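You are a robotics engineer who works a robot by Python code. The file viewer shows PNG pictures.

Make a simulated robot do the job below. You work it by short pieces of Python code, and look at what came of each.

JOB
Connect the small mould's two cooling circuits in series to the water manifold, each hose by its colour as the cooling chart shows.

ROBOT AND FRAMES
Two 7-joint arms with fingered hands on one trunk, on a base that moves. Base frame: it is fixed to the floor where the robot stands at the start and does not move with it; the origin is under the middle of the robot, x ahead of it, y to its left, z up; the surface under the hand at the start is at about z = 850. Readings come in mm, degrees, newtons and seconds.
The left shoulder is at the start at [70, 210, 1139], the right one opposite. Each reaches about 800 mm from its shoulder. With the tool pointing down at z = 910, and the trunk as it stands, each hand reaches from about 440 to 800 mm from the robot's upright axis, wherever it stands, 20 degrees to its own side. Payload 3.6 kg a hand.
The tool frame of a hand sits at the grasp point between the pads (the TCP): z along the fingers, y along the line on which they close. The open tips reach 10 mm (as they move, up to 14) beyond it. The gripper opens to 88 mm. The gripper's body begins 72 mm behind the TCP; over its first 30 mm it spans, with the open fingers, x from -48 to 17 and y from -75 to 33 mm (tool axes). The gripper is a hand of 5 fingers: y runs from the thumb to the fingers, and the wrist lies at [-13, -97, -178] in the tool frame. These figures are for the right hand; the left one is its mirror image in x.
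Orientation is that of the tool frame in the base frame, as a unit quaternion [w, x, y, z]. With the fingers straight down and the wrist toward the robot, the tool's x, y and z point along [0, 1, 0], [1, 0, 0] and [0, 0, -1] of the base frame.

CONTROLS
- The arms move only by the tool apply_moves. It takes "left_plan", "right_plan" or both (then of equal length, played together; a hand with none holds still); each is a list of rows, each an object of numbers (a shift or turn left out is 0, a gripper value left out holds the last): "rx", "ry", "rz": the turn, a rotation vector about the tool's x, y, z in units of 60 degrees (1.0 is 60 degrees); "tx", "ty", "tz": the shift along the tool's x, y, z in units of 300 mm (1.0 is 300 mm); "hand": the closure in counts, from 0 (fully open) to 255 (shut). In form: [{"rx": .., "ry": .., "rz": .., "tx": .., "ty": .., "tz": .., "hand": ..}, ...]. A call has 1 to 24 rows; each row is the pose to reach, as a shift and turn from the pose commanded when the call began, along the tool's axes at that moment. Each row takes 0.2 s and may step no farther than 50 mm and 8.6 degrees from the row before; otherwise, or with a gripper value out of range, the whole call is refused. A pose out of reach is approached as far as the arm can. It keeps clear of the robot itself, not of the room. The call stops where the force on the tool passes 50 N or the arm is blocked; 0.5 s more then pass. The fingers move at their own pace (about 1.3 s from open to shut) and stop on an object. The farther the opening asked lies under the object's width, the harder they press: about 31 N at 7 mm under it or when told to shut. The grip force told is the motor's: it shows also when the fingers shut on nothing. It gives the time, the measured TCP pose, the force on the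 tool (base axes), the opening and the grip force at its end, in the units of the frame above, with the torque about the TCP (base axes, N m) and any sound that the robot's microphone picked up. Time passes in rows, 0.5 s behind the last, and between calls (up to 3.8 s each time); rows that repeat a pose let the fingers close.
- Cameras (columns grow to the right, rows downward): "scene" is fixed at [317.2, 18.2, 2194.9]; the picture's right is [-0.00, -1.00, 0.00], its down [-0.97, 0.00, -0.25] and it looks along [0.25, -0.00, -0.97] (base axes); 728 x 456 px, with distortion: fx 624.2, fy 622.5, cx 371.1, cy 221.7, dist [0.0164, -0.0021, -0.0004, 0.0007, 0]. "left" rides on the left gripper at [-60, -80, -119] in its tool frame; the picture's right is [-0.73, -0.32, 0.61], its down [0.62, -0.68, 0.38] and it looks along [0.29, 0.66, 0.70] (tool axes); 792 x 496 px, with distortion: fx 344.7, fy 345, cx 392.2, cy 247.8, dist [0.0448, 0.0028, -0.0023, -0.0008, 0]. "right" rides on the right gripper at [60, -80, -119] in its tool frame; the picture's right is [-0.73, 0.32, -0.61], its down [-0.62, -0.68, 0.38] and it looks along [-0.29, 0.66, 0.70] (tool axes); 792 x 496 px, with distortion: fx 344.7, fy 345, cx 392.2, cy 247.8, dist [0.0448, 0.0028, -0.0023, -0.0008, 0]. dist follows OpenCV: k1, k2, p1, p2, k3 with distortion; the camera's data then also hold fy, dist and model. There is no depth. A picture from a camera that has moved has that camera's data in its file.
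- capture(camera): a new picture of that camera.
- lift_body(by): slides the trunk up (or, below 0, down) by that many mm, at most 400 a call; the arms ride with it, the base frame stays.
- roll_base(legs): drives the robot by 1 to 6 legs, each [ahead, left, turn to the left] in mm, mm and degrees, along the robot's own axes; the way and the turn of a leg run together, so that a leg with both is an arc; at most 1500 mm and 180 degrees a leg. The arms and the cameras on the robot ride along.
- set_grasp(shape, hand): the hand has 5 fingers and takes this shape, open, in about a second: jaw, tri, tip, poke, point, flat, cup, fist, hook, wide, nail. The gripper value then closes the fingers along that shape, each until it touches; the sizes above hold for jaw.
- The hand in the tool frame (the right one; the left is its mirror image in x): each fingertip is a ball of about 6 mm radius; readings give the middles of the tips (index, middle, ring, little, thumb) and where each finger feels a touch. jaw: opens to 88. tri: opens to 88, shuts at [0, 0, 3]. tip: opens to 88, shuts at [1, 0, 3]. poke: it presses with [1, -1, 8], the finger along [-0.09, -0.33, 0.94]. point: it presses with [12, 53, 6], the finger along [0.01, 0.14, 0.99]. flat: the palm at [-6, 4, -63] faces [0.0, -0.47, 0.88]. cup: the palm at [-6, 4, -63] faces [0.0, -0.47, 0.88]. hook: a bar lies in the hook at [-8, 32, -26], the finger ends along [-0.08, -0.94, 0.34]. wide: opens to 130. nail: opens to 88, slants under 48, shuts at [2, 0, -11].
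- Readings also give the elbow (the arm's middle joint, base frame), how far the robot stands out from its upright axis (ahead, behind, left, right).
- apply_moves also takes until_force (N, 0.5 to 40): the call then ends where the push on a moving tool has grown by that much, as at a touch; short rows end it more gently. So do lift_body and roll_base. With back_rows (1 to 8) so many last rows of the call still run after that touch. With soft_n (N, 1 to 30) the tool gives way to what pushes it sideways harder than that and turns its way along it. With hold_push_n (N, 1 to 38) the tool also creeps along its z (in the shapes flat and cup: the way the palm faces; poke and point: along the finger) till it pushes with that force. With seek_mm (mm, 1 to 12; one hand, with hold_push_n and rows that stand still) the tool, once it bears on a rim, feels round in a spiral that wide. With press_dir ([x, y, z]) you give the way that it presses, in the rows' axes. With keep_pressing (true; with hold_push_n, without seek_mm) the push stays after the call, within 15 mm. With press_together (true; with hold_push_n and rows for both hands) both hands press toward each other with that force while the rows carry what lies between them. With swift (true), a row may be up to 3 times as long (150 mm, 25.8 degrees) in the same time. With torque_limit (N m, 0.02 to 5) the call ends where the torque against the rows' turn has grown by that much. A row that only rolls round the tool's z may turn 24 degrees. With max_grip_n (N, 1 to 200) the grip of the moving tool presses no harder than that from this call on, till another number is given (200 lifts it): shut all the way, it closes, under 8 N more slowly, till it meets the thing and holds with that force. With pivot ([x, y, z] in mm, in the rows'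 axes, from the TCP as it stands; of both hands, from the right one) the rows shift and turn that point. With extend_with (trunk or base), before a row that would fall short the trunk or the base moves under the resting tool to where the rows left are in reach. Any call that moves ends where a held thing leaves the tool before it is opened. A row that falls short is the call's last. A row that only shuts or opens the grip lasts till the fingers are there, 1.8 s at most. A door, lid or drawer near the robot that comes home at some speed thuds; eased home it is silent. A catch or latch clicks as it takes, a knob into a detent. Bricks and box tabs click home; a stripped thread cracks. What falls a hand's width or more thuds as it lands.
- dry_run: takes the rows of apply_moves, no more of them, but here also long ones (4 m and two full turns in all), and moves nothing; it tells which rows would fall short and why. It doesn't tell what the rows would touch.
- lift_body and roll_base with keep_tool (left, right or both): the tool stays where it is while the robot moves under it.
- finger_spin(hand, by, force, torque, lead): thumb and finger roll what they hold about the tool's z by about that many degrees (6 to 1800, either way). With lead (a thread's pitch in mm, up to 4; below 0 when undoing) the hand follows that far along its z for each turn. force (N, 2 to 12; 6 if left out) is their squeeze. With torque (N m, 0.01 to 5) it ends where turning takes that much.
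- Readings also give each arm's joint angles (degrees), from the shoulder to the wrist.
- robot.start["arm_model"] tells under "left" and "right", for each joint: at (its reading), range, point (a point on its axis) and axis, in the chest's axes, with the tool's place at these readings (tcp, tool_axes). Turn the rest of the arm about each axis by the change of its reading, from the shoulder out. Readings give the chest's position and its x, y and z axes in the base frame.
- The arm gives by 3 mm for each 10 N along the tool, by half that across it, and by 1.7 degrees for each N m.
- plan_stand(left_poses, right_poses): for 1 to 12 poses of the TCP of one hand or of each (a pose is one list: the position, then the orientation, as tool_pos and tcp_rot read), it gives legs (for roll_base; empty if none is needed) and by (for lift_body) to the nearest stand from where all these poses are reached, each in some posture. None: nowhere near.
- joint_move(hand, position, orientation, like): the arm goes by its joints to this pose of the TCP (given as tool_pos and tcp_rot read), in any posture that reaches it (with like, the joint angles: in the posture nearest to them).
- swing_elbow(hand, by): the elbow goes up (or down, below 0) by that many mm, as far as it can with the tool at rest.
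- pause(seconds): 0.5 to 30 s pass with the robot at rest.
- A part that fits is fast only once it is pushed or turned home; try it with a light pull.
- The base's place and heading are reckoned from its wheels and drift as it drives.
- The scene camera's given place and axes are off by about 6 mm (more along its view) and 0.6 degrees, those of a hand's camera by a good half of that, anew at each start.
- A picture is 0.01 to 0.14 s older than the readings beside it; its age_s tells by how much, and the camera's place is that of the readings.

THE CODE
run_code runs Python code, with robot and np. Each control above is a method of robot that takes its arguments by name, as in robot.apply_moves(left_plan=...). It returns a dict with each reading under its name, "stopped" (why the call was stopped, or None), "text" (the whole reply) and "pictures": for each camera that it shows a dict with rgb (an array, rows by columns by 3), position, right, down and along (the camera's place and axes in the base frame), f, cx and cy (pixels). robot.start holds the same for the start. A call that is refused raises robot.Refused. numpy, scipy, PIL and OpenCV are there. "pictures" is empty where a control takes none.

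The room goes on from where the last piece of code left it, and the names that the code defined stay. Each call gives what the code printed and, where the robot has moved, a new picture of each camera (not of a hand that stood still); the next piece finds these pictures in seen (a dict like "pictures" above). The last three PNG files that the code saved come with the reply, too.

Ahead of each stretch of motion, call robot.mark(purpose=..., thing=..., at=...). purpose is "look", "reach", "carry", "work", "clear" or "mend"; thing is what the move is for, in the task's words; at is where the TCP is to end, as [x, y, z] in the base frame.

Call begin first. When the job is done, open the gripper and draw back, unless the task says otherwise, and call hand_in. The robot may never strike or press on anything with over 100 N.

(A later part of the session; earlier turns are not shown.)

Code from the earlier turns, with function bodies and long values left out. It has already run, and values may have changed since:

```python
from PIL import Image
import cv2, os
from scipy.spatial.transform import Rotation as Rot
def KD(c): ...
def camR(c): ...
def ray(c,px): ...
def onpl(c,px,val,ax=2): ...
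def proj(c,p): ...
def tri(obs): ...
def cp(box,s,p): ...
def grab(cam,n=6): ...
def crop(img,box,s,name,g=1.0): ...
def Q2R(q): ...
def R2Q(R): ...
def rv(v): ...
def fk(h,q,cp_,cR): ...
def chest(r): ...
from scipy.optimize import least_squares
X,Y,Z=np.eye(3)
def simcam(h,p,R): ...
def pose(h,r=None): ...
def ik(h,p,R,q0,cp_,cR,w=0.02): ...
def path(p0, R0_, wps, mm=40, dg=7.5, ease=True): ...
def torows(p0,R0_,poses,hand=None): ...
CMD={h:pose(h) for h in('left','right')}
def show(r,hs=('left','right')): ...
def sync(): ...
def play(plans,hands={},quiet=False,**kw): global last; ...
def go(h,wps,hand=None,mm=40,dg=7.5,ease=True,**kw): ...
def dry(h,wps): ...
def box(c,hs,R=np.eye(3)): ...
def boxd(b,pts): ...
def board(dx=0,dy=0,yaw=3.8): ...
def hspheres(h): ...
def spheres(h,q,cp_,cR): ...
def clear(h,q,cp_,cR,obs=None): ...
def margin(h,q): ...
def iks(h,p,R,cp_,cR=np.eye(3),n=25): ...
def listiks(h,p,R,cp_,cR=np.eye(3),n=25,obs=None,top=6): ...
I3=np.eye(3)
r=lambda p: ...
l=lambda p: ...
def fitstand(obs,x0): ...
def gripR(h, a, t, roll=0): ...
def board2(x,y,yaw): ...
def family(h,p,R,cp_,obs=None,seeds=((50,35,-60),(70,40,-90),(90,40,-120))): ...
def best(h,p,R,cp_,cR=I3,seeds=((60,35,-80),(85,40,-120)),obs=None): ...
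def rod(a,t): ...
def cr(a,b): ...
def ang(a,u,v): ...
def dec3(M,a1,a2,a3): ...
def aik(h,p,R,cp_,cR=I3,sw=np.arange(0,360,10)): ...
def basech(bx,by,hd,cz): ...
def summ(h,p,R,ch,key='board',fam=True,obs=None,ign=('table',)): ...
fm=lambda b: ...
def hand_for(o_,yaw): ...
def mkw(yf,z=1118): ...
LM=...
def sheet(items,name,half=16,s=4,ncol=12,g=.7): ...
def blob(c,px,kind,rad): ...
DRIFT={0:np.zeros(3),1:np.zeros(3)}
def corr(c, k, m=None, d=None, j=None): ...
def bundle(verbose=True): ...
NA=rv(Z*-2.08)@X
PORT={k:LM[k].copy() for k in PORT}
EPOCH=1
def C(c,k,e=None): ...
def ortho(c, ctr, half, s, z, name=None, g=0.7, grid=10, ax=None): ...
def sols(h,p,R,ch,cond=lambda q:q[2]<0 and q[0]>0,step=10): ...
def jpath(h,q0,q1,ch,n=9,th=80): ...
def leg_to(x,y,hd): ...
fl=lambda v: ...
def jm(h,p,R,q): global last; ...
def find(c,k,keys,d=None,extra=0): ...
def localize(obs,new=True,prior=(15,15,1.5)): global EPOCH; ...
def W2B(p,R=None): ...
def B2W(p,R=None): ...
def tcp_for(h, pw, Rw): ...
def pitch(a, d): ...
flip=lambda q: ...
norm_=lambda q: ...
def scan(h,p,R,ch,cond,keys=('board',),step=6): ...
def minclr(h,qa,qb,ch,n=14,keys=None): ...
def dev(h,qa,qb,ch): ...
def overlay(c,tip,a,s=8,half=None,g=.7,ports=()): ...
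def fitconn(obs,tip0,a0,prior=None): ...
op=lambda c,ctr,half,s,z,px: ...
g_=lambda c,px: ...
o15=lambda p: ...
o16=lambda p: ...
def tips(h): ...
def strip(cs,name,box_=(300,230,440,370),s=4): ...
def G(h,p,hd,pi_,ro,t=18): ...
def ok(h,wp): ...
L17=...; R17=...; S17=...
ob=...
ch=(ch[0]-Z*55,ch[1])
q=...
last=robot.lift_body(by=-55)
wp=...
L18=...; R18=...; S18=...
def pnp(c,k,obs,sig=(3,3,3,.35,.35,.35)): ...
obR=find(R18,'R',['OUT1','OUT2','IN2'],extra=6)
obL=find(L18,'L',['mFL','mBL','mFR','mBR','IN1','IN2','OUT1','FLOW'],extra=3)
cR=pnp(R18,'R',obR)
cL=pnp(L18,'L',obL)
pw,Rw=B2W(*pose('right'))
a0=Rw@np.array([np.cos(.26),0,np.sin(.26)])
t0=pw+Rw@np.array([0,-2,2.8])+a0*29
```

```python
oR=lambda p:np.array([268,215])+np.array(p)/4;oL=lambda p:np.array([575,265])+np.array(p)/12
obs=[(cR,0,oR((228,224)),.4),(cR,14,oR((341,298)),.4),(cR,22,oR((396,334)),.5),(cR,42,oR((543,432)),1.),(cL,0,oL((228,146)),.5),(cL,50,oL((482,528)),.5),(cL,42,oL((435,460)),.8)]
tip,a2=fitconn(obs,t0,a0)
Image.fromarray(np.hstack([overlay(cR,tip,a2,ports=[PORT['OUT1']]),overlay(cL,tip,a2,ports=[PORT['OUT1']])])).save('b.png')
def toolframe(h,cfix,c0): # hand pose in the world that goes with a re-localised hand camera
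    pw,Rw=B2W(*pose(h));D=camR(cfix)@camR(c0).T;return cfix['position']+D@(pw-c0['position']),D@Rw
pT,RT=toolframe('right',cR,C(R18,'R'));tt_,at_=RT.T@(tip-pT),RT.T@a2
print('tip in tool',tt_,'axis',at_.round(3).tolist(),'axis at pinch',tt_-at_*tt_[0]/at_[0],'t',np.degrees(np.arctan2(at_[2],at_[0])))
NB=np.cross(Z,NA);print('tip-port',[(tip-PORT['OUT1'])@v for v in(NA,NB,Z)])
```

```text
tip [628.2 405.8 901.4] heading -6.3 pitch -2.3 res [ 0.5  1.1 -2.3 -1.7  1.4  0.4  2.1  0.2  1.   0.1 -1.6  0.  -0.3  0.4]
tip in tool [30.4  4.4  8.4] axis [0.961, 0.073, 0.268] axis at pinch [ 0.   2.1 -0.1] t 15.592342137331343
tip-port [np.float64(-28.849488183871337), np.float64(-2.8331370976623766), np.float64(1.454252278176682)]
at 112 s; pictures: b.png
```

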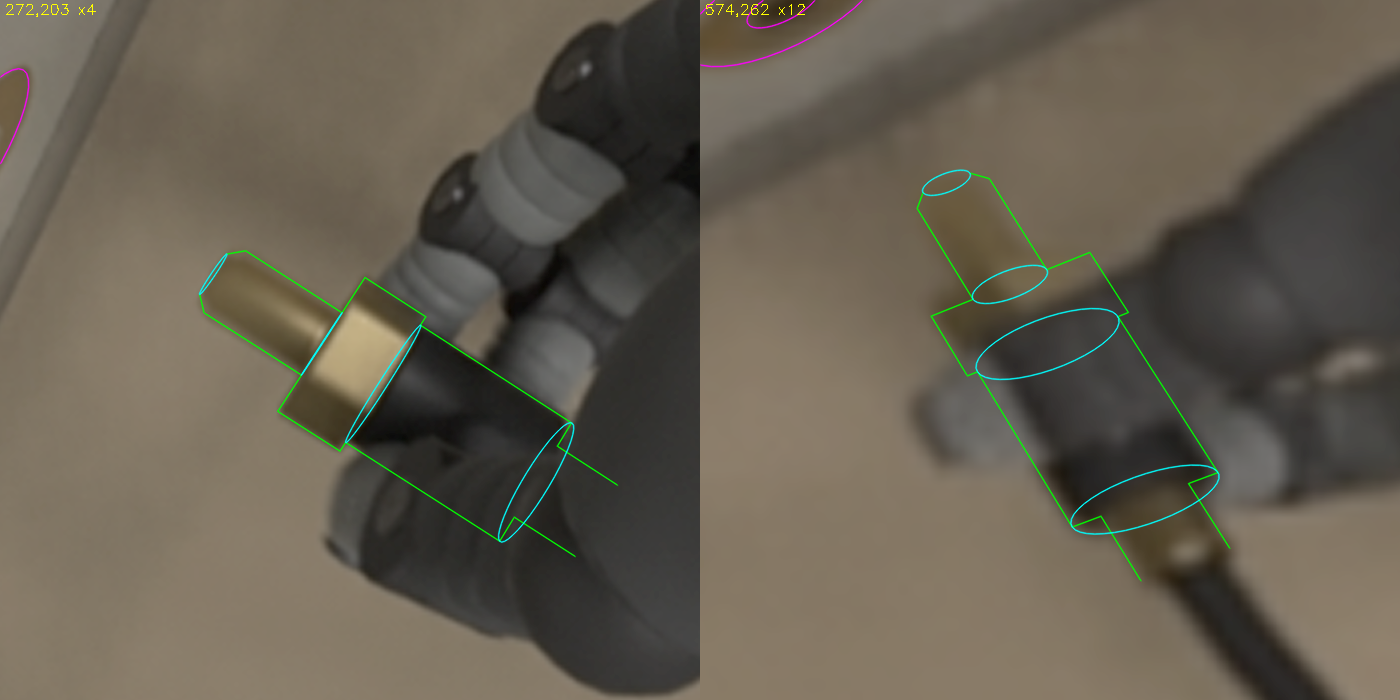

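```python
def align_move(h,tip,a,port,stand,Rfix=True):
    # rigid correction (world) that puts the tip `stand` mm before the port, on its axis
    p,R=pose(h);Rz=rv(Z*DRIFT[EPOCH][2]);c=np.cross(a,NA);D=rv(c/np.linalg.norm(c)*np.degrees(np.arcsin(np.linalg.norm(c)))) if Rfix else I3
    lever=tip-HT[h][0];tgt=port-NA*stand
    dp=(tgt-D@lever)-HT[h][0]
    pc,Rc=CMD[h];return pc+Rz.T@dp,Rz.T@D@Rz@Rc
HT={'right':(pT,RT)}
tg=align_move('right',tip,a2,PORT['OUT1'],3);print(tg[0]-CMD['right'][0],CMD['right'][0]-pose('right')[0])
go('right',[tg],mm=8,dg=2);tips('right')
R19=grab('right',4);L19=grab('left',4)
obR=find(R19,'R',['OUT1','OUT2','IN2'],extra=8);obL=find(L19,'L',['mFL','mBL','mBR','IN1','IN2'],extra=3)
cR=pnp(R19,'R',obR);cL=pnp(L19,'L',obL)
pT,RT=toolframe('right',cR,C(R19,'R'));tip=pT+RT@tt_;a2=RT@at_;print('tip-port',[round((tip-PORT['OUT1'])@v,1) for v in(NA,NB,Z)],a2.round(3).tolist())
Image.fromarray(np.hstack([overlay(cR,tip,a2,ports=[PORT['OUT1']]),overlay(cL,tip,a2,ports=[PORT['OUT1']])])).save('b.png')
sheet([(n,c,px) for n,c,k,px in obR+obL],'a.png',ncol=6,half=32,s=4)
```

```text
[25.6 -0.1 -2.7] [ 0.1  0.3 -0.1]
t 113.1 stopped: None base [7.1, 228.4, 20.8] chest [10.6, 230.4, 1345.9]
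  right [614.8, 413.3, 898.0] F [-0.1, -0.2, -0.2] T [-0.01, 0.03, 0.0] w 10.6 g 12.4 q [47.2, 13.7, -63.8, 57.2, 43.1, -54.5, 161.4] el [380.4, 93.3, 1151.8]
  | right_touch: [[7.3, 5.8, 2.7], [-7.5, 6.4, 1.0], -, -, [-0.1, -8.9, 1.8]]
  | right joints allow a turn about the tool's z of: [50.0, -90.0]
  tips [7.9, 10.8, 3.0] [-6.7, 7.1, 2.3] [-0.2, -13.2, 1.7] touch [[7.3, 5.8, 2.7], [-7.5, 6.4, 1.0], None, None, [-0.1, -8.9, 1.8]] w 10.6 g 12.4
R shift [3.82, -20.64, -26.21, 10.99, -0.04, 1.03] {'OUT1': 1.0, 'OUT2': 0.1, 'IN2': 0.2}
L shift [1.48, -0.44, -1.65, -0.17, -0.04, -0.11] {'mFL': 0.1, 'mBL': 0.1, 'mBR': 0.1, 'IN1': 0.3, 'IN2': 0.0}
tip-port [np.float64(-2.7), np.float64(0.3), np.float64(-15.7)] [1.0, -0.023, -0.004]
at 113 s; pictures: scene, right, b.png, a.png
```

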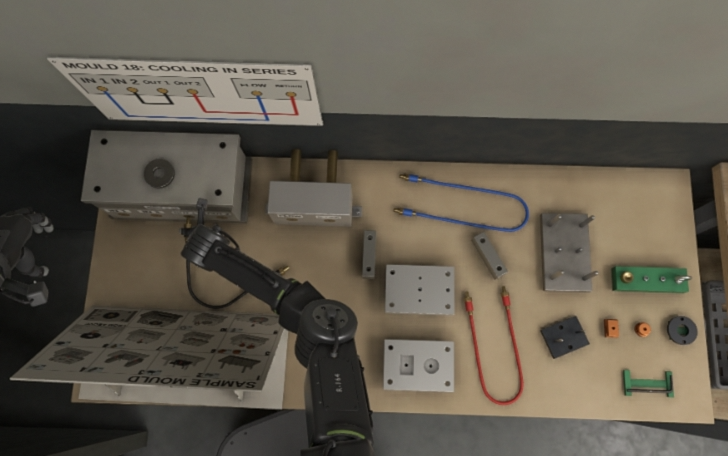

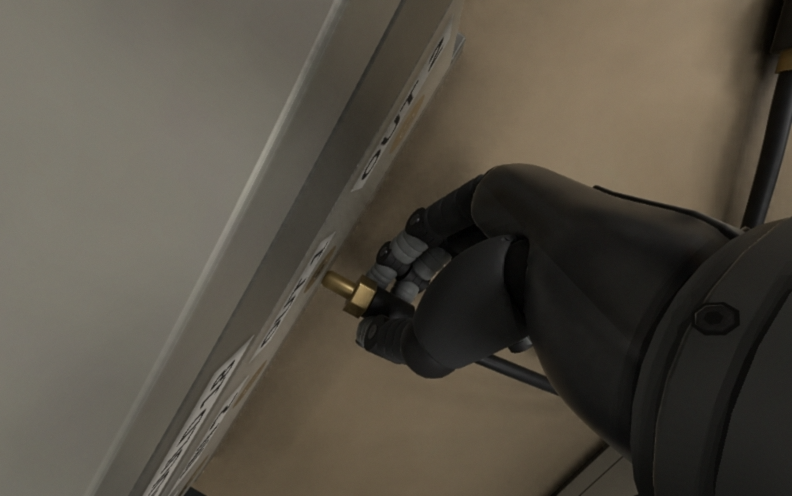

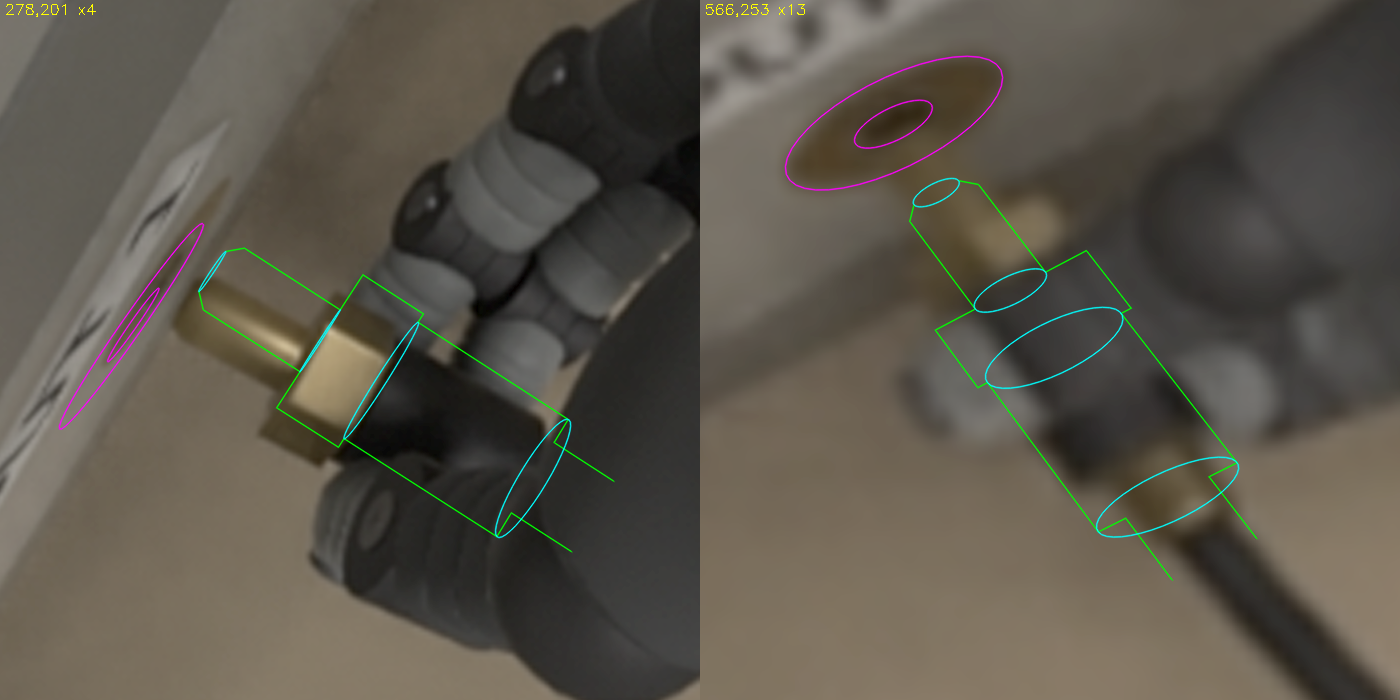

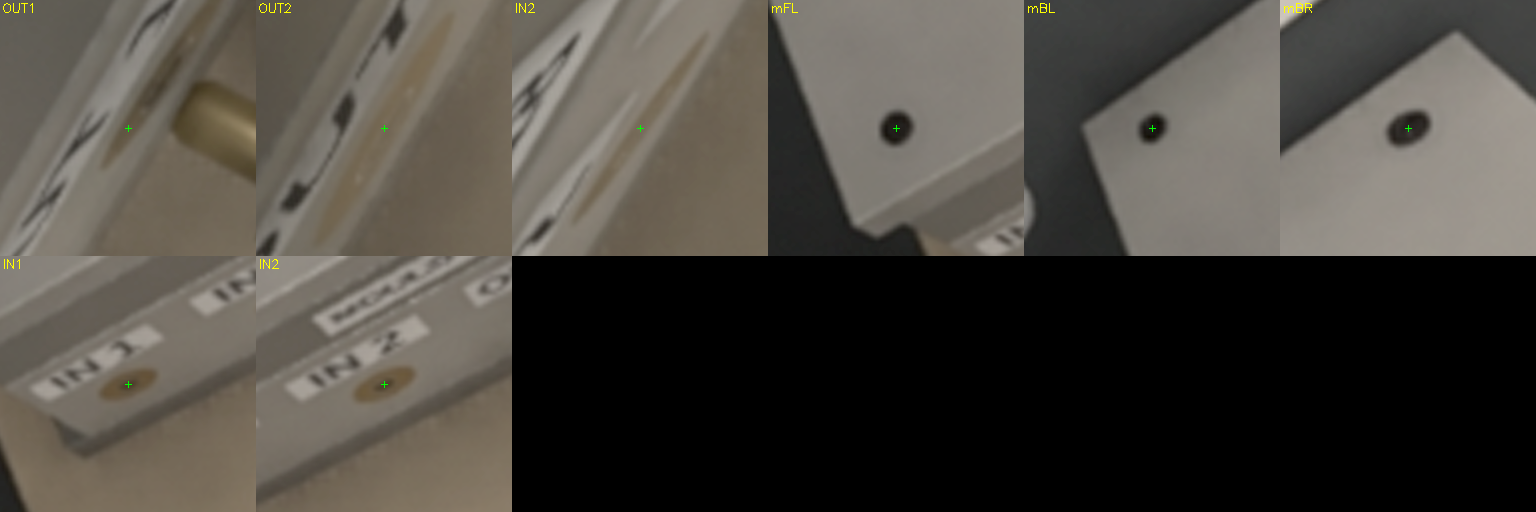

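```python
oR=lambda p:np.array([278,201])+np.array(p)/4;oL=lambda p:np.array([566,253])+np.array(p)/13
def shifted(c,k,x):
    c0=C(c,k);o_=dict(c0);o_['position']=c0['position']+np.array(x[:3]);R=rv(x[3:])@camR(c0);o_['right'],o_['down'],o_['along']=R.T;return o_
cR=shifted(R19,'R',[2.45,3.62,2.24,.09,-.08,0]);print('hole predicted',(proj(cR,PORT['OUT1'])-[278,201])*4)
obs=[(cR,0,oR((186,305)),.4),(cR,14,oR((301,364)),.4),(cR,22,oR((361,398)),.5),(cR,42,oR((510,490)),1.),(cL,0,oL((213,170)),.8),(cL,50,oL((482,525)),.5)]
tip,a2=fitconn(obs,PORT['OUT1']-NA*3,NA)
pT,RT=toolframe('right',cR,C(R19,'R'));print('tip-port',[round((tip-PORT['OUT1'])@v,1) for v in(NA,NB,Z)],RT.T@(tip-pT),(RT.T@a2).round(2).tolist())
Image.fromarray(np.hstack([overlay(cR,tip,a2,ports=[PORT['OUT1']]),overlay(cL,tip,a2,ports=[PORT['OUT1']])])).save('b.png')
crop(L19['rgb'],(570,250,610,290),20,'a.png',.7)
```

```text
hole predicted [183.6 269.6]
tip [655.  411.1 899.2] heading 0.7 pitch 2.8 res [ 0.7 -0.9 -1.1  0.5  0.7  0.7  2.  -1.3 -3.7 -1.2 -1.1  0.3]
tip-port [np.float64(-2.2), np.float64(3.5), np.float64(-0.7)] [30.   1.5 12. ] [0.96, 0.01, 0.29]
at 113 s; pictures: b.png, a.png
```

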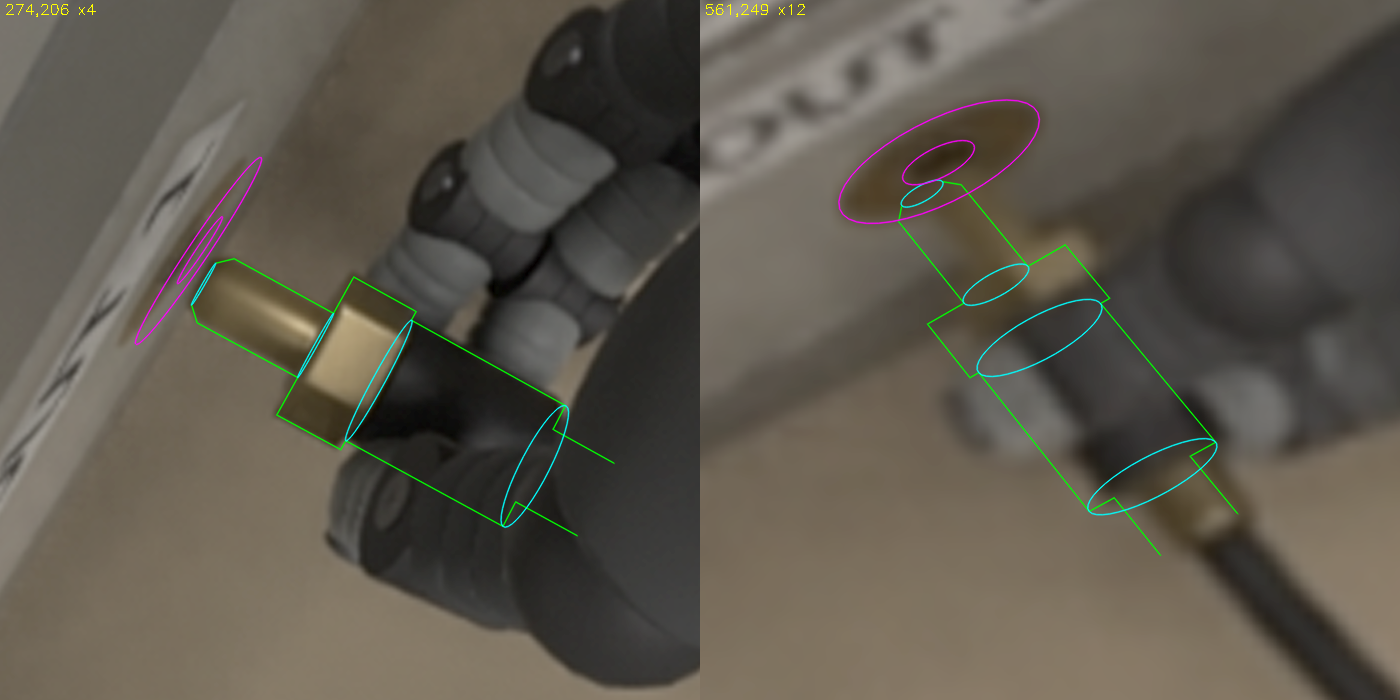

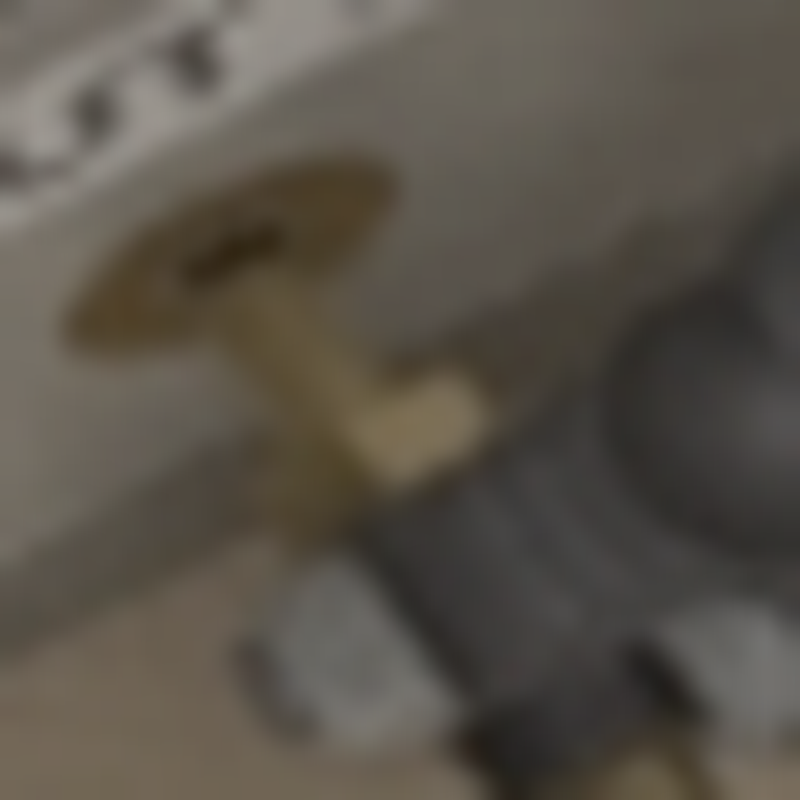

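```python
robot.mark(purpose='work',thing='black hose, first coupling into OUT 1',at=fl(PORT['OUT1']-NA*16))
HT={'right':(pT,RT)}
tip=PORT['OUT1']-NA*2.5+NB*1.9+Z*2.6;a2=rv(Z*2)@pitch(NA,3)
tg=align_move('right',tip,a2,PORT['OUT1'],2.0)
go('right',[tg],mm=3,dg=2,quiet=True)
NAb=rv(Z*-DRIFT[EPOCH][2])@NA;p0=pose('right')[0];p,R=CMD['right']
go('right',[(p+NAb*19,R)],mm=2,ease=False,until_force=7);tips('right')
print('went',(pose('right')[0]-p0)@NAb)
R20=grab('right',3);L20=grab('left',4)
def duo(R_,L_,pt,name='a.png'):
    u=proj(C(L_,'L'),pt).round().astype(int)
    a=cv2.resize((255*(R_['rgb'][215:365,290:440]/255.)**.7).astype(np.uint8),(750,750),interpolation=cv2.INTER_CUBIC)
    b=cv2.resize((255*(L_['rgb'][max(0,u[1]-20):u[1]+40,max(0,u[0]-25):u[0]+35]/255.)**.7).astype(np.uint8),(750,750),interpolation=cv2.INTER_CUBIC)
    Image.fromarray(np.hstack([a,b])).save(name)
duo(R20,L20,PORT['OUT1'])
```

```text
t 116.6 stopped: stopped in row 10 (right hand): the force on the tool changed by as much as was asked; the commanded pose now lies on the row's line, as far along as the tool got base [7.1, 228.4, 20.8] chest [10.1, 230.6, 1345.9]
  right [628.7, 414.2, 898.3] F [-3.8, 0.7, 0.5] T [-0.01, 0.01, 0.02] w 10.6 g 11.8 q [49.1, 10.9, -61.8, 50.1, 46.6, -54.9, 157.7] el [381.8, 111.8, 1157.7]
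  | right_touch: [[6.8, 5.6, 2.5], [-7.6, 5.9, 2.0], -, -, [-0.1, -8.5, 2.1]]
  | right joints allow a turn about the tool's z of: [30.0, -90.0]
  | stopped in row 10 (right hand): the force on the tool changed by as much as was asked; the commanded pose now lies on the row's line, as far along as the tool got
  tips [6.2, 10.0, 3.0] [-7.7, 7.5, 2.8] [-0.2, -13.0, 2.3] touch [[6.8, 5.6, 2.5], [-7.6, 5.9, 2.0], None, None, [-0.1, -8.5, 2.1]] w 10.6 g 11.8
went 13.349807944233667
at 117 s; pictures: scene, right, a.png
```

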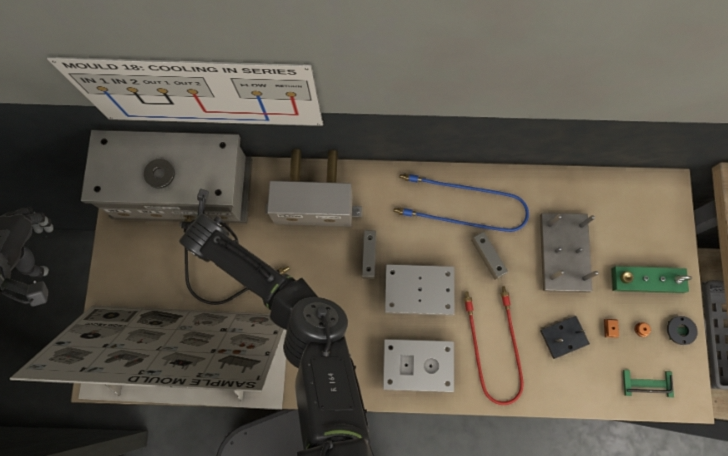

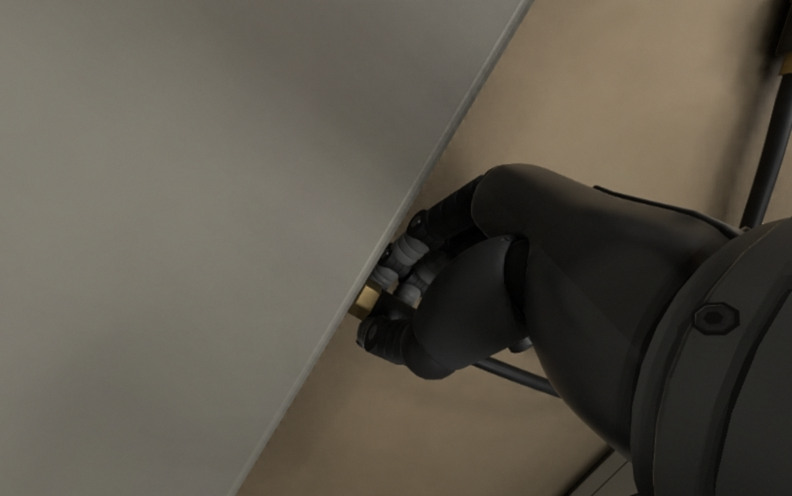

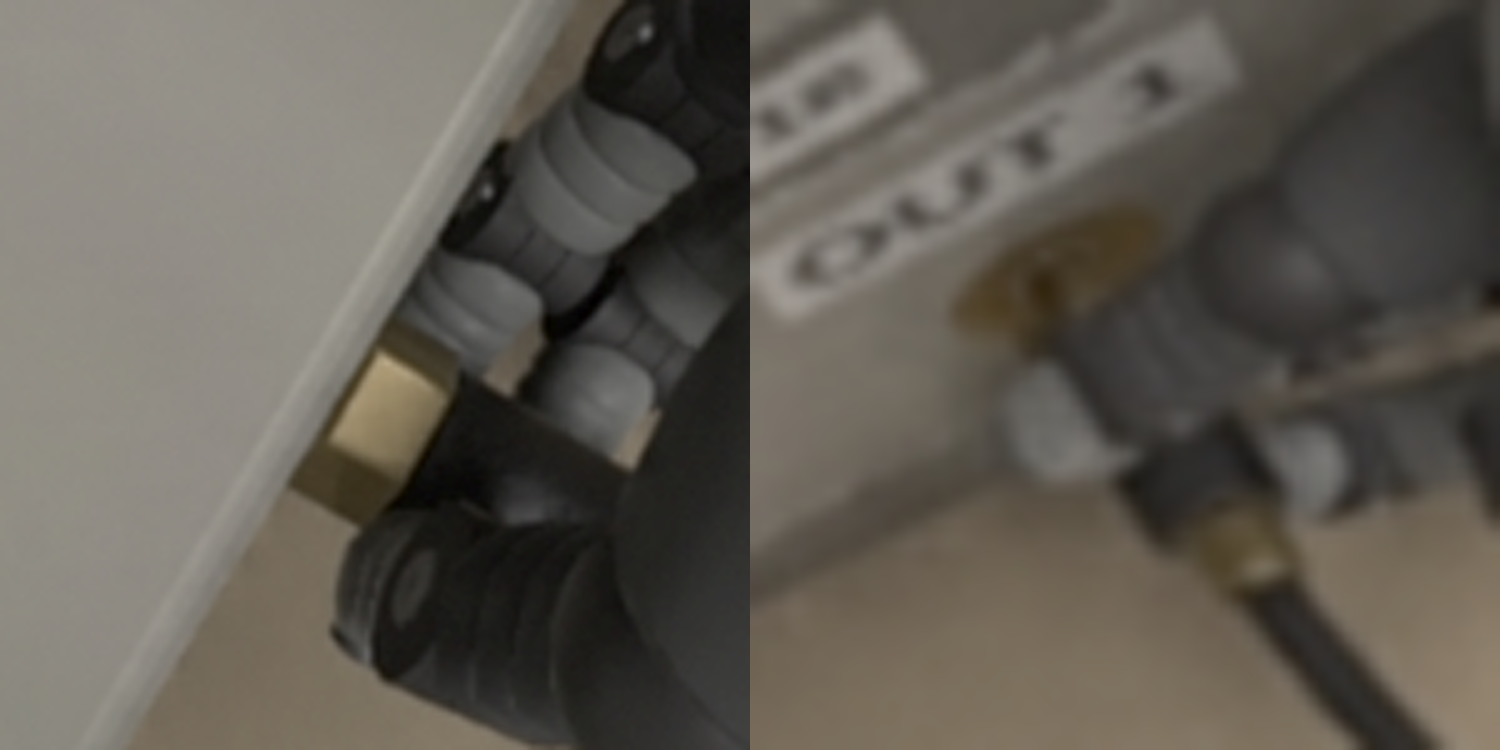

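```python
p,R=CMD['right']
go('right',[(p+NAb*12,R)],mm=1.5,ease=False,until_force=18,max_grip_n=18);tips('right')
print('went',(pose('right')[0]-p0)@NAb)
R21=grab('right',3);L21=grab('left',4);duo(R21,L21,PORT['OUT1'])
```

```text
t 119.0 stopped: None base [7.0, 228.4, 20.8] chest [6.7, 229.9, 1347.5]
  right [634.8, 412.8, 898.4] F [-13.9, -0.9, -1.4] T [0.0, 0.01, 0.05] w 7.5 g 17.9 q [50.2, 9.2, -61.0, 45.2, 48.3, -53.8, 154.2] el [385.9, 119.4, 1161.5]
  | right_touch: [[7.0, 4.7, 2.7], [-4.8, 5.2, 1.4], -, -, [-1.1, -11.0, 2.0]]
  | right joints allow a turn about the tool's z of: [20.0, -90.0]
  tips [7.5, 8.2, 3.4] [-5.2, 5.5, 2.5] [-0.5, -14.0, 2.4] touch [[7.0, 4.7, 2.7], [-4.8, 5.2, 1.4], None, None, [-1.1, -11.0, 2.0]] w 7.5 g 17.9
went 19.48074698778269
at 119 s; pictures: scene, right, a.png
```

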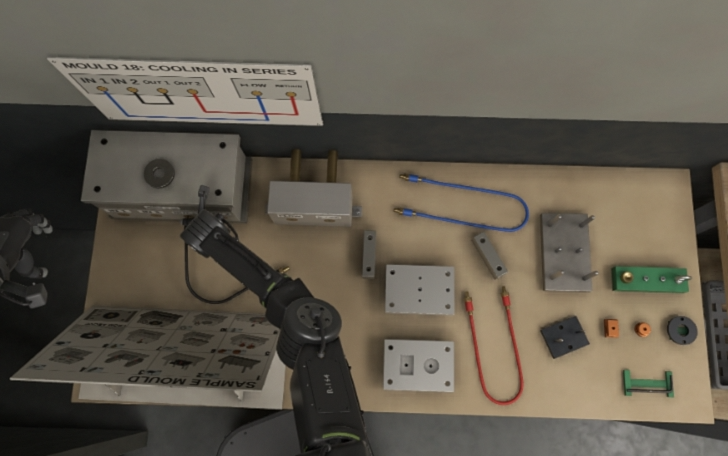

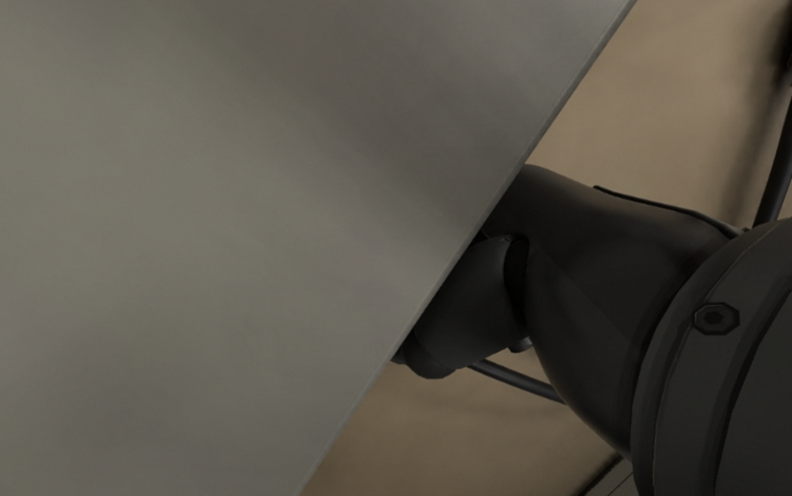

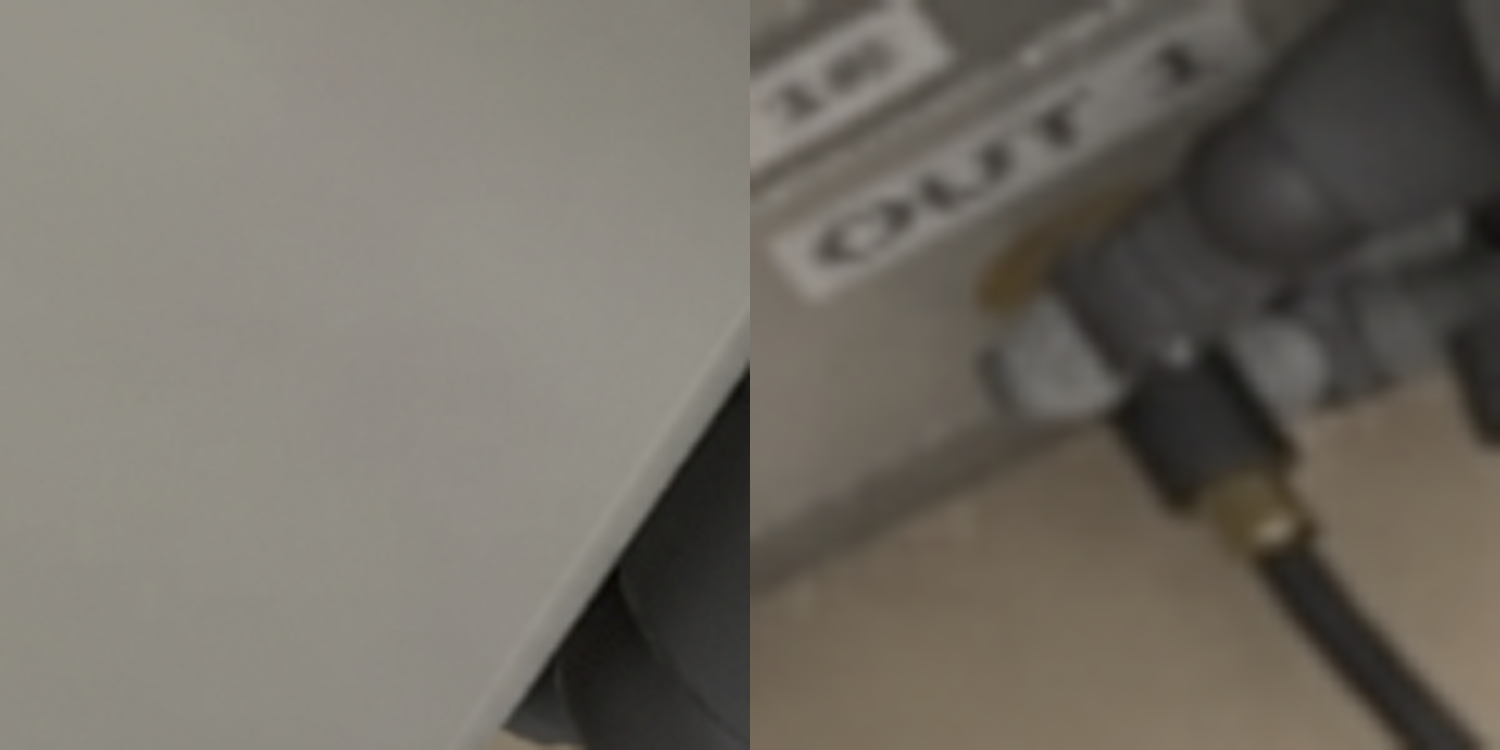

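```python
ims=[]
for Lx in(L19,L20,L21):
    obL=find(Lx,'L',['mFL','mBL','mBR','IN1','IN2'],extra=5);cL=pnp(Lx,'L',obL)
    ims.append(ortho(cL,PORT['OUT1']-NA*25,35,8,900,ax=(-NB,NA),grid=5))
Image.fromarray(np.hstack(ims)).save('a.png')
```

```text
L shift [1.49, -0.45, -1.66, -0.17, -0.04, -0.11] {'mFL': 0.1, 'mBL': 0.1, 'mBR': 0.1, 'IN1': 0.3, 'IN2': 0.0}
L shift [1.58, -0.52, -1.64, -0.16, -0.03, -0.1] {'mFL': 0.1, 'mBL': 0.1, 'mBR': 0.2, 'IN1': 0.3, 'IN2': 0.1}
L shift [0.97, 0.49, -1.23, -0.03, -0.01, -0.02] {'mFL': 0.1, 'mBL': 0.1, 'mBR': 0.1, 'IN1': 0.3, 'IN2': 0.1}
at 119 s; pictures: a.png
```

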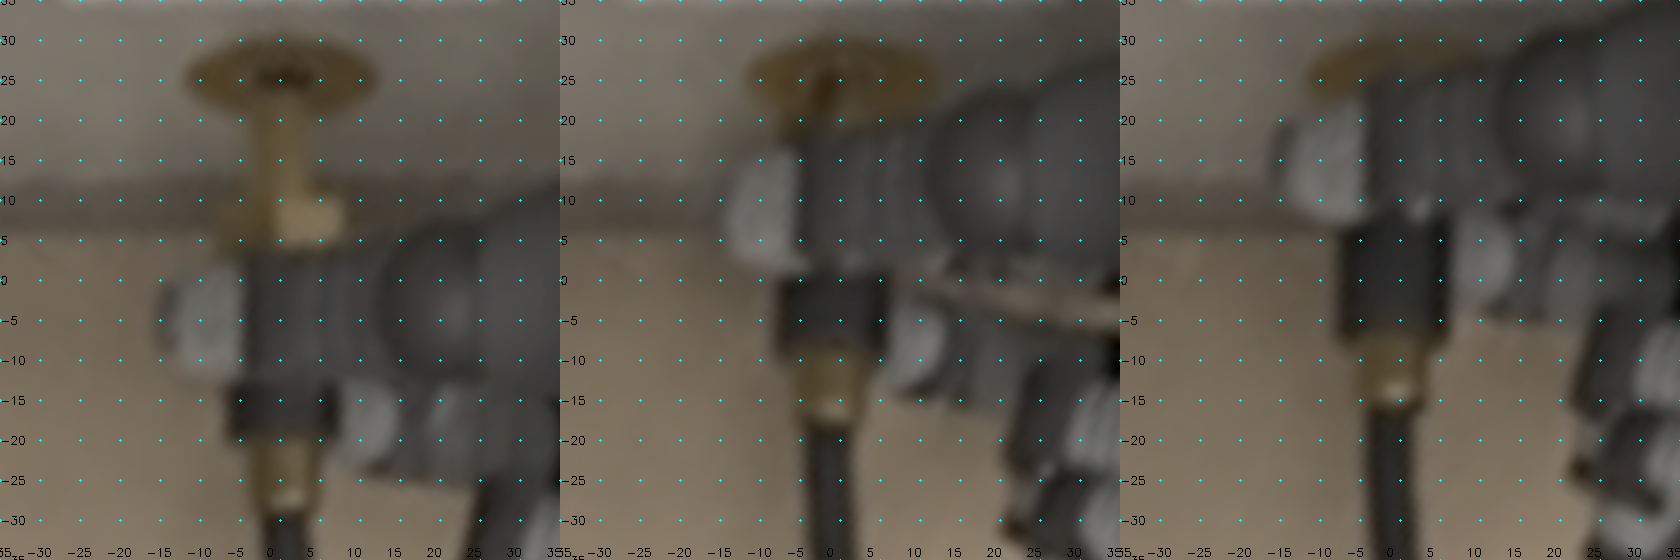

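```python
pm,Rm=pose('right');p,R=CMD['right'];print((p-pm)@NAb)
pa=pm-NAb*0.5
play({'right':[(pa,R),(pa,R),(pa,R),(pa-NAb*8,R),(pa-NAb*17,R),(pa-NAb*24,R),(pa-NAb*24,R)]},{'right':[255,255,178,178,178,178,178]});tips('right')
R22=grab('right',3);L22=grab('left',4)
obL=find(L22,'L',['mFL','mBL','mBR','IN1','IN2'],extra=5);cL=pnp(L22,'L',obL)
a=ortho(cL,PORT['OUT1']-NA*25,35,10,900,ax=(-NB,NA),grid=5)
b=cv2.resize((255*(R22['rgb'][215:365,270:420]/255.)**.7).astype(np.uint8),(700,700),interpolation=cv2.INTER_CUBIC);Image.fromarray(np.hstack([a,b])).save('a.png')
```

```text
0.0
t 121.8 stopped: None base [7.1, 228.4, 20.8] chest [9.3, 229.6, 1347.3]
  right [617.3, 412.7, 897.4] F [0.0, 0.0, -0.7] T [0.01, -0.01, 0.03] w 27.7 g 0.2 q [47.4, 12.4, -61.7, 54.9, 44.5, -56.3, 160.7] el [378.6, 101.6, 1150.4]
  | right joints allow a turn about the tool's z of: [40.0, -90.0]
  tips [7.0, 18.9, 3.0] [-7.7, 19.0, 3.0] [0.5, -19.9, 1.7] touch None w 27.7 g 0.2
L shift [1.47, -0.15, -1.04, -0.14, -0.05, -0.0] {'mFL': 0.1, 'mBL': 0.1, 'mBR': 0.1, 'IN1': 0.2, 'IN2': 0.1}
at 122 s; pictures: scene, right, a.png
```

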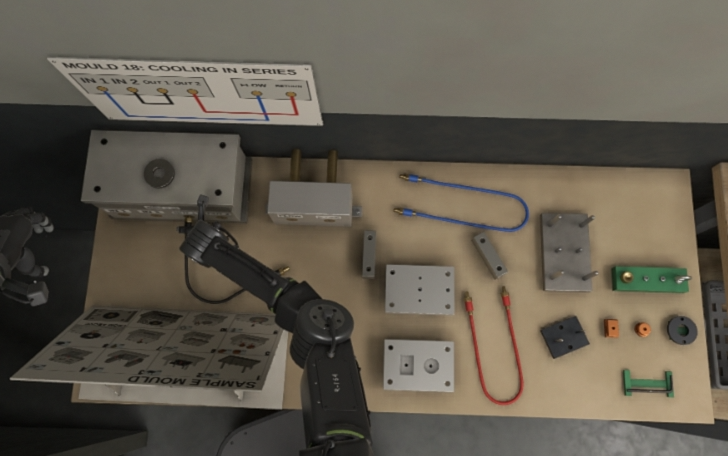

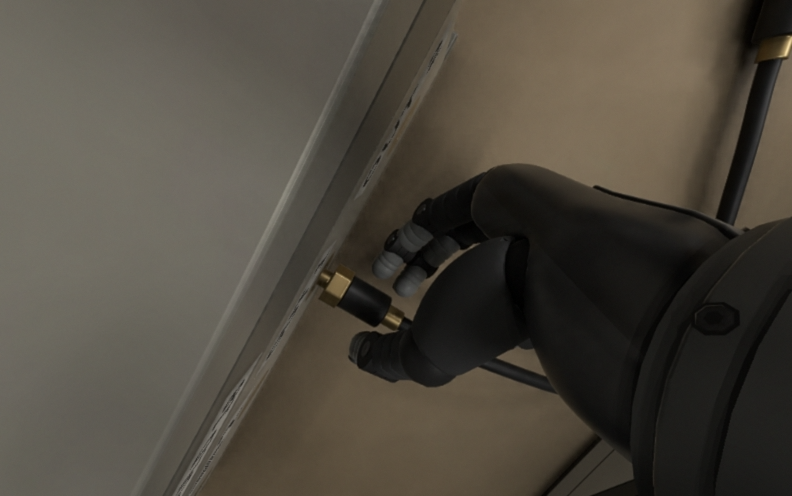

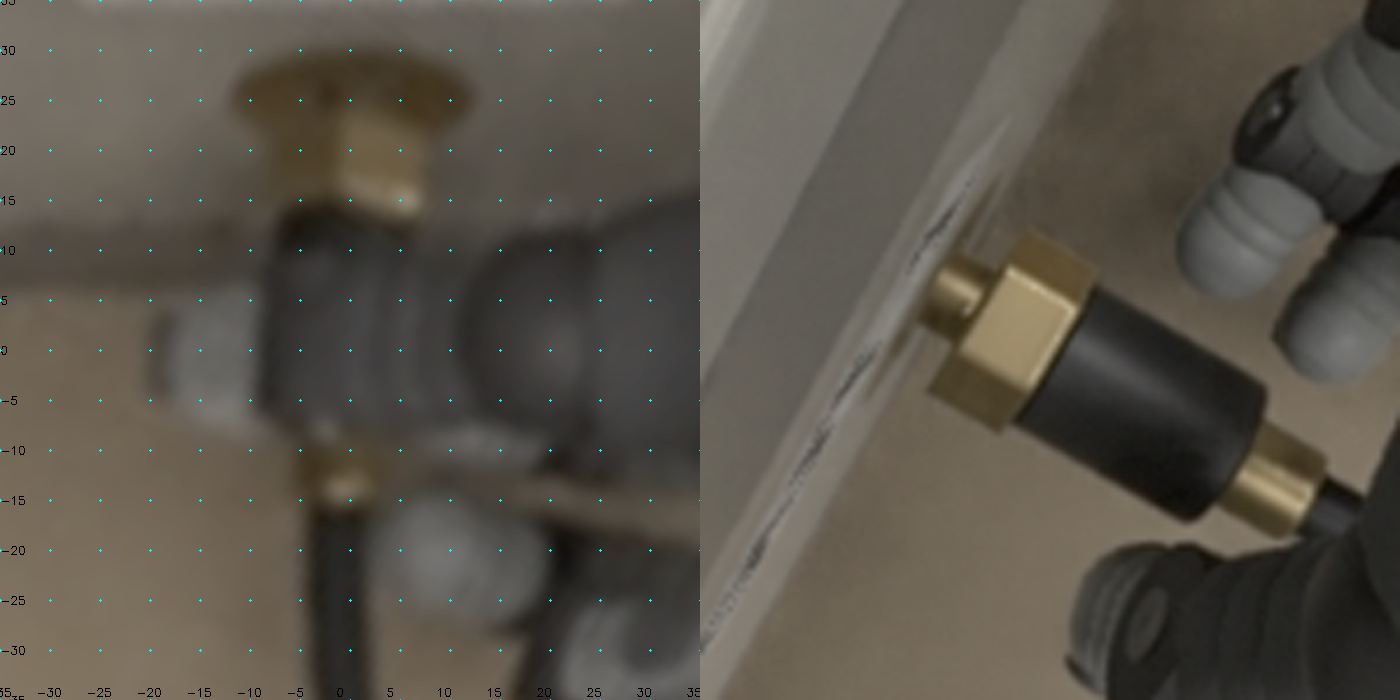

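```python
import re
def play(plans,hands={},quiet=False,**kw):
    global last
    n=max(len(v) for v in plans.values())
    plans={h:list(v)+[v[-1]]*(n-len(v)) for h,v in plans.items()}
    for i in range(0,n,24):
        a={}
        for h,v in plans.items():
            hd=hands.get(h)
            if hasattr(hd,'__len__'): hd=(list(hd)+[hd[-1]]*n)[i:i+24]
            a[h+'_plan']=torows(*CMD[h],v[i:i+24],hd)
        last=robot.apply_moves(**a,**kw)
        for h,v in plans.items():
            tgt=v[i:i+24][-1];p,R=pose(h);F=np.linalg.norm(last[h+'_contact_force'])
            bad=last['stopped'] or 'hold_push_n' in kw or 'soft_n' in kw or np.linalg.norm(p-tgt[0])>6+.6*F
            CMD[h]=(p,R if bad and Rot.from_matrix(R.T@tgt[1]).magnitude()>.02 else tgt[1]) if bad else tgt
        if last['stopped']: break
    if not quiet: show(last,list(plans))
    return last
p,R=pose('right');CMD['right']=(p,CMD['right'][1]);p,R=CMD['right'];p0=p.copy()
play({'right':[(p,R)]},{'right':255},max_grip_n=27);tips('right')
go('right',[(p+NAb*20,R)],mm=1.5,ease=False,until_force=28);tips('right');print('went',(pose('right')[0]-p0)@NAb)
def portview(h,pn,hl='left',keys=('mFL','mBL','mBR','IN1','IN2')):
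    Ra=grab(h,3);La=grab(hl,4);k=hl[0].upper()
    cL=pnp(La,k,find(La,k,keys,extra=5));a=ortho(cL,PORT[pn]-NA*25,35,10,900,ax=(-NB,NA),grid=5)
    x0=270 if h=='right' else 372
    b=cv2.resize((255*(Ra['rgb'][215:365,x0:x0+150]/255.)**.7).astype(np.uint8),(700,700),interpolation=cv2.INTER_CUBIC);Image.fromarray(np.hstack([a,b])).save('a.png')
portview('right','OUT1')
```

```text
t 123.3 stopped: None base [7.1, 228.4, 20.8] chest [9.1, 229.6, 1347.3]
  right [617.1, 412.7, 897.4] F [0.2, -0.7, -0.8] T [0.02, 0.03, 0.0] w 9.6 g 16.0 q [47.4, 12.4, -61.7, 54.8, 44.5, -56.3, 160.7] el [381.2, 100.5, 1149.0]
  | left_mean force: [0.07, -0.1, -0.09]
  | right_mean force: [0.08, 0.01, 0.42]
  | right_touch: [[7.9, 4.6, 2.7], [-7.6, 0.8, 0.9], -, -, [-0.4, -10.2, 2.4]]
  | right joints allow a turn about the tool's z of: [40.0, -90.0]
  tips [8.3, 9.0, 2.7] [-7.8, 5.3, 3.1] [0.1, -14.2, 2.1] touch [[7.9, 4.6, 2.7], [-7.6, 0.8, 0.9], None, None, [-0.4, -10.2, 2.4]] w 9.6 g 16.0
t 126.8 stopped: stopped in row 14 (right hand): the force on the tool changed by as much as was asked; the commanded pose now lies on the row's line, as far along as the tool got base [7.3, 228.4, 20.8] chest [7.6, 229.4, 1345.9]
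  right [622.2, 412.4, 895.9] F [-10.2, -0.4, 1.2] T [0.03, 0.02, -0.09] w 3.2 g 26.8 q [48.4, 10.6, -60.7, 50.2, 46.4, -55.8, 157.1] el [379.0, 112.6, 1154.6]
  | right_touch: [[8.9, 5.6, 3.8], [-5.5, 1.6, 1.8], -, -, [-2.7, -11.6, 1.9]]
  | right joints allow a turn about the tool's z of: [30.0, -90.0]
  | heard: snap
  | stopped in row 14 (right hand): the force on the tool changed by as much as was asked; the commanded pose now lies on the row's line, as far along as the tool got
  tips [7.8, 6.9, 3.9] [-7.5, 3.4, 1.8] [-1.7, -13.3, 2.1] touch [[8.9, 5.6, 3.8], [-5.5, 1.6, 1.8], None, None, [-2.7, -11.6, 1.9]] w 3.2 g 26.8
went 4.905656057537032
L shift [1.62, 0.58, -2.1, -0.03, 0.01, 0.06] {'mFL': 0.1, 'mBL': 0.1, 'mBR': 0.2, 'IN1': 0.3, 'IN2': 0.1}
at 127 s; pictures: scene, right, a.png
```

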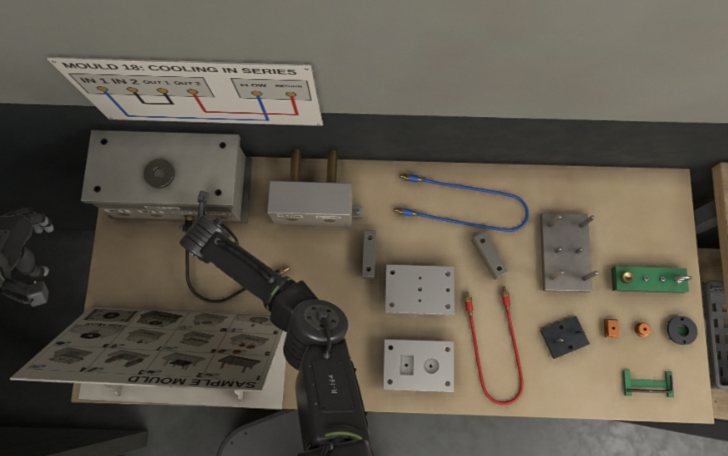

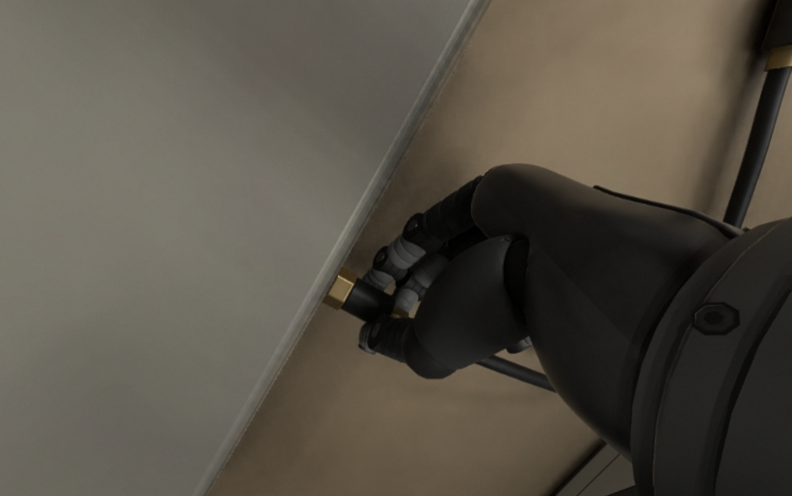

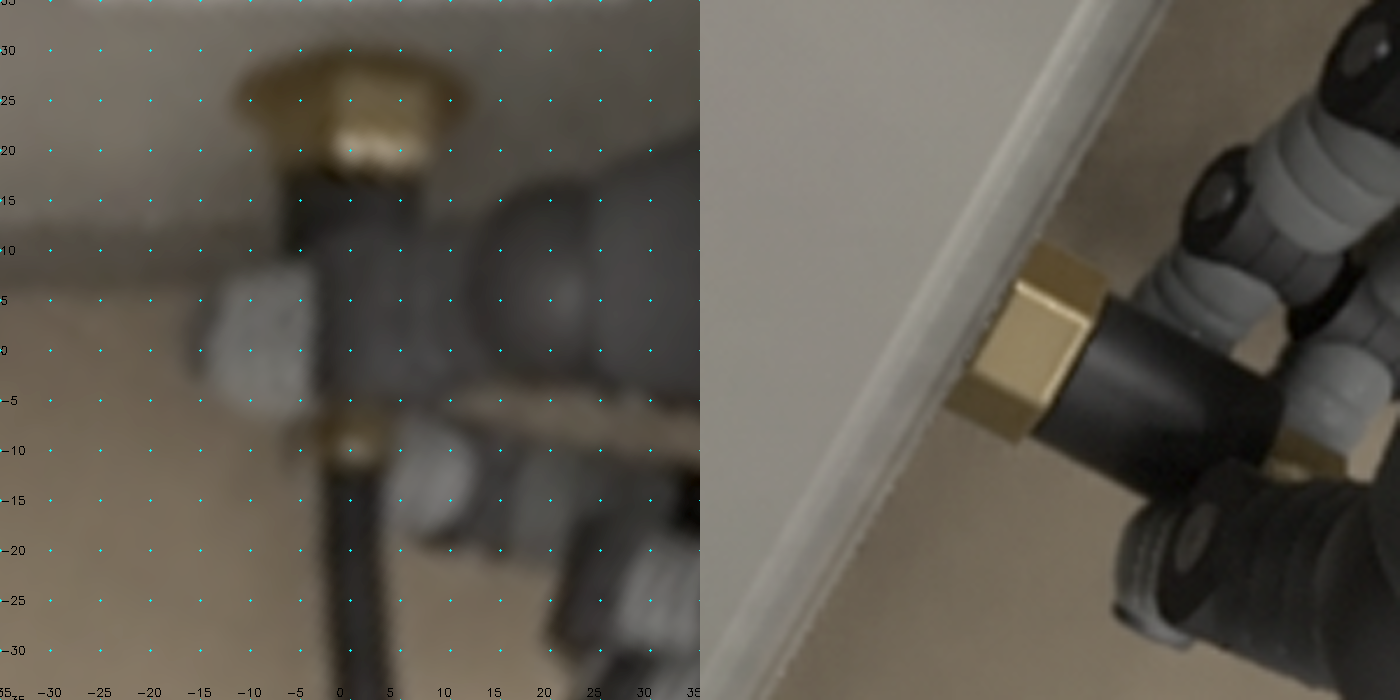

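```python
def pulltest(h,d=7):
    p,R=CMD[h];p0=pose(h)[0]
    play({h:[(p-NAb*d*k/4,R) for k in(1,2,3,4,4,4)]},quiet=True,max_grip_n=18)
    print('pull: force along port',round(np.array(last[h+'_mean force'])@NAb,1),'hand moved',round((pose(h)[0]-p0)@NAb,1),last['stopped']);tips(h)
pulltest('right',6)
portview('right','OUT1')
```

```text
pull: force along port 0.0 hand moved -1.7 None
  tips [4.8, 8.8, 4.7] [-6.6, 2.9, 4.0] [1.3, -13.9, 2.7] touch [[5.0, 6.3, 4.6], [-5.8, 0.6, 1.5], None, None, [0.8, -9.9, 2.6]] w 0.0 g 12.2
L shift [1.2, 0.85, -2.23, -0.05, -0.02, 0.05] {'mFL': 0.1, 'mBL': 0.1, 'mBR': 0.1, 'IN1': 0.3, 'IN2': 0.0}
at 129 s; pictures: scene, right, a.png
```

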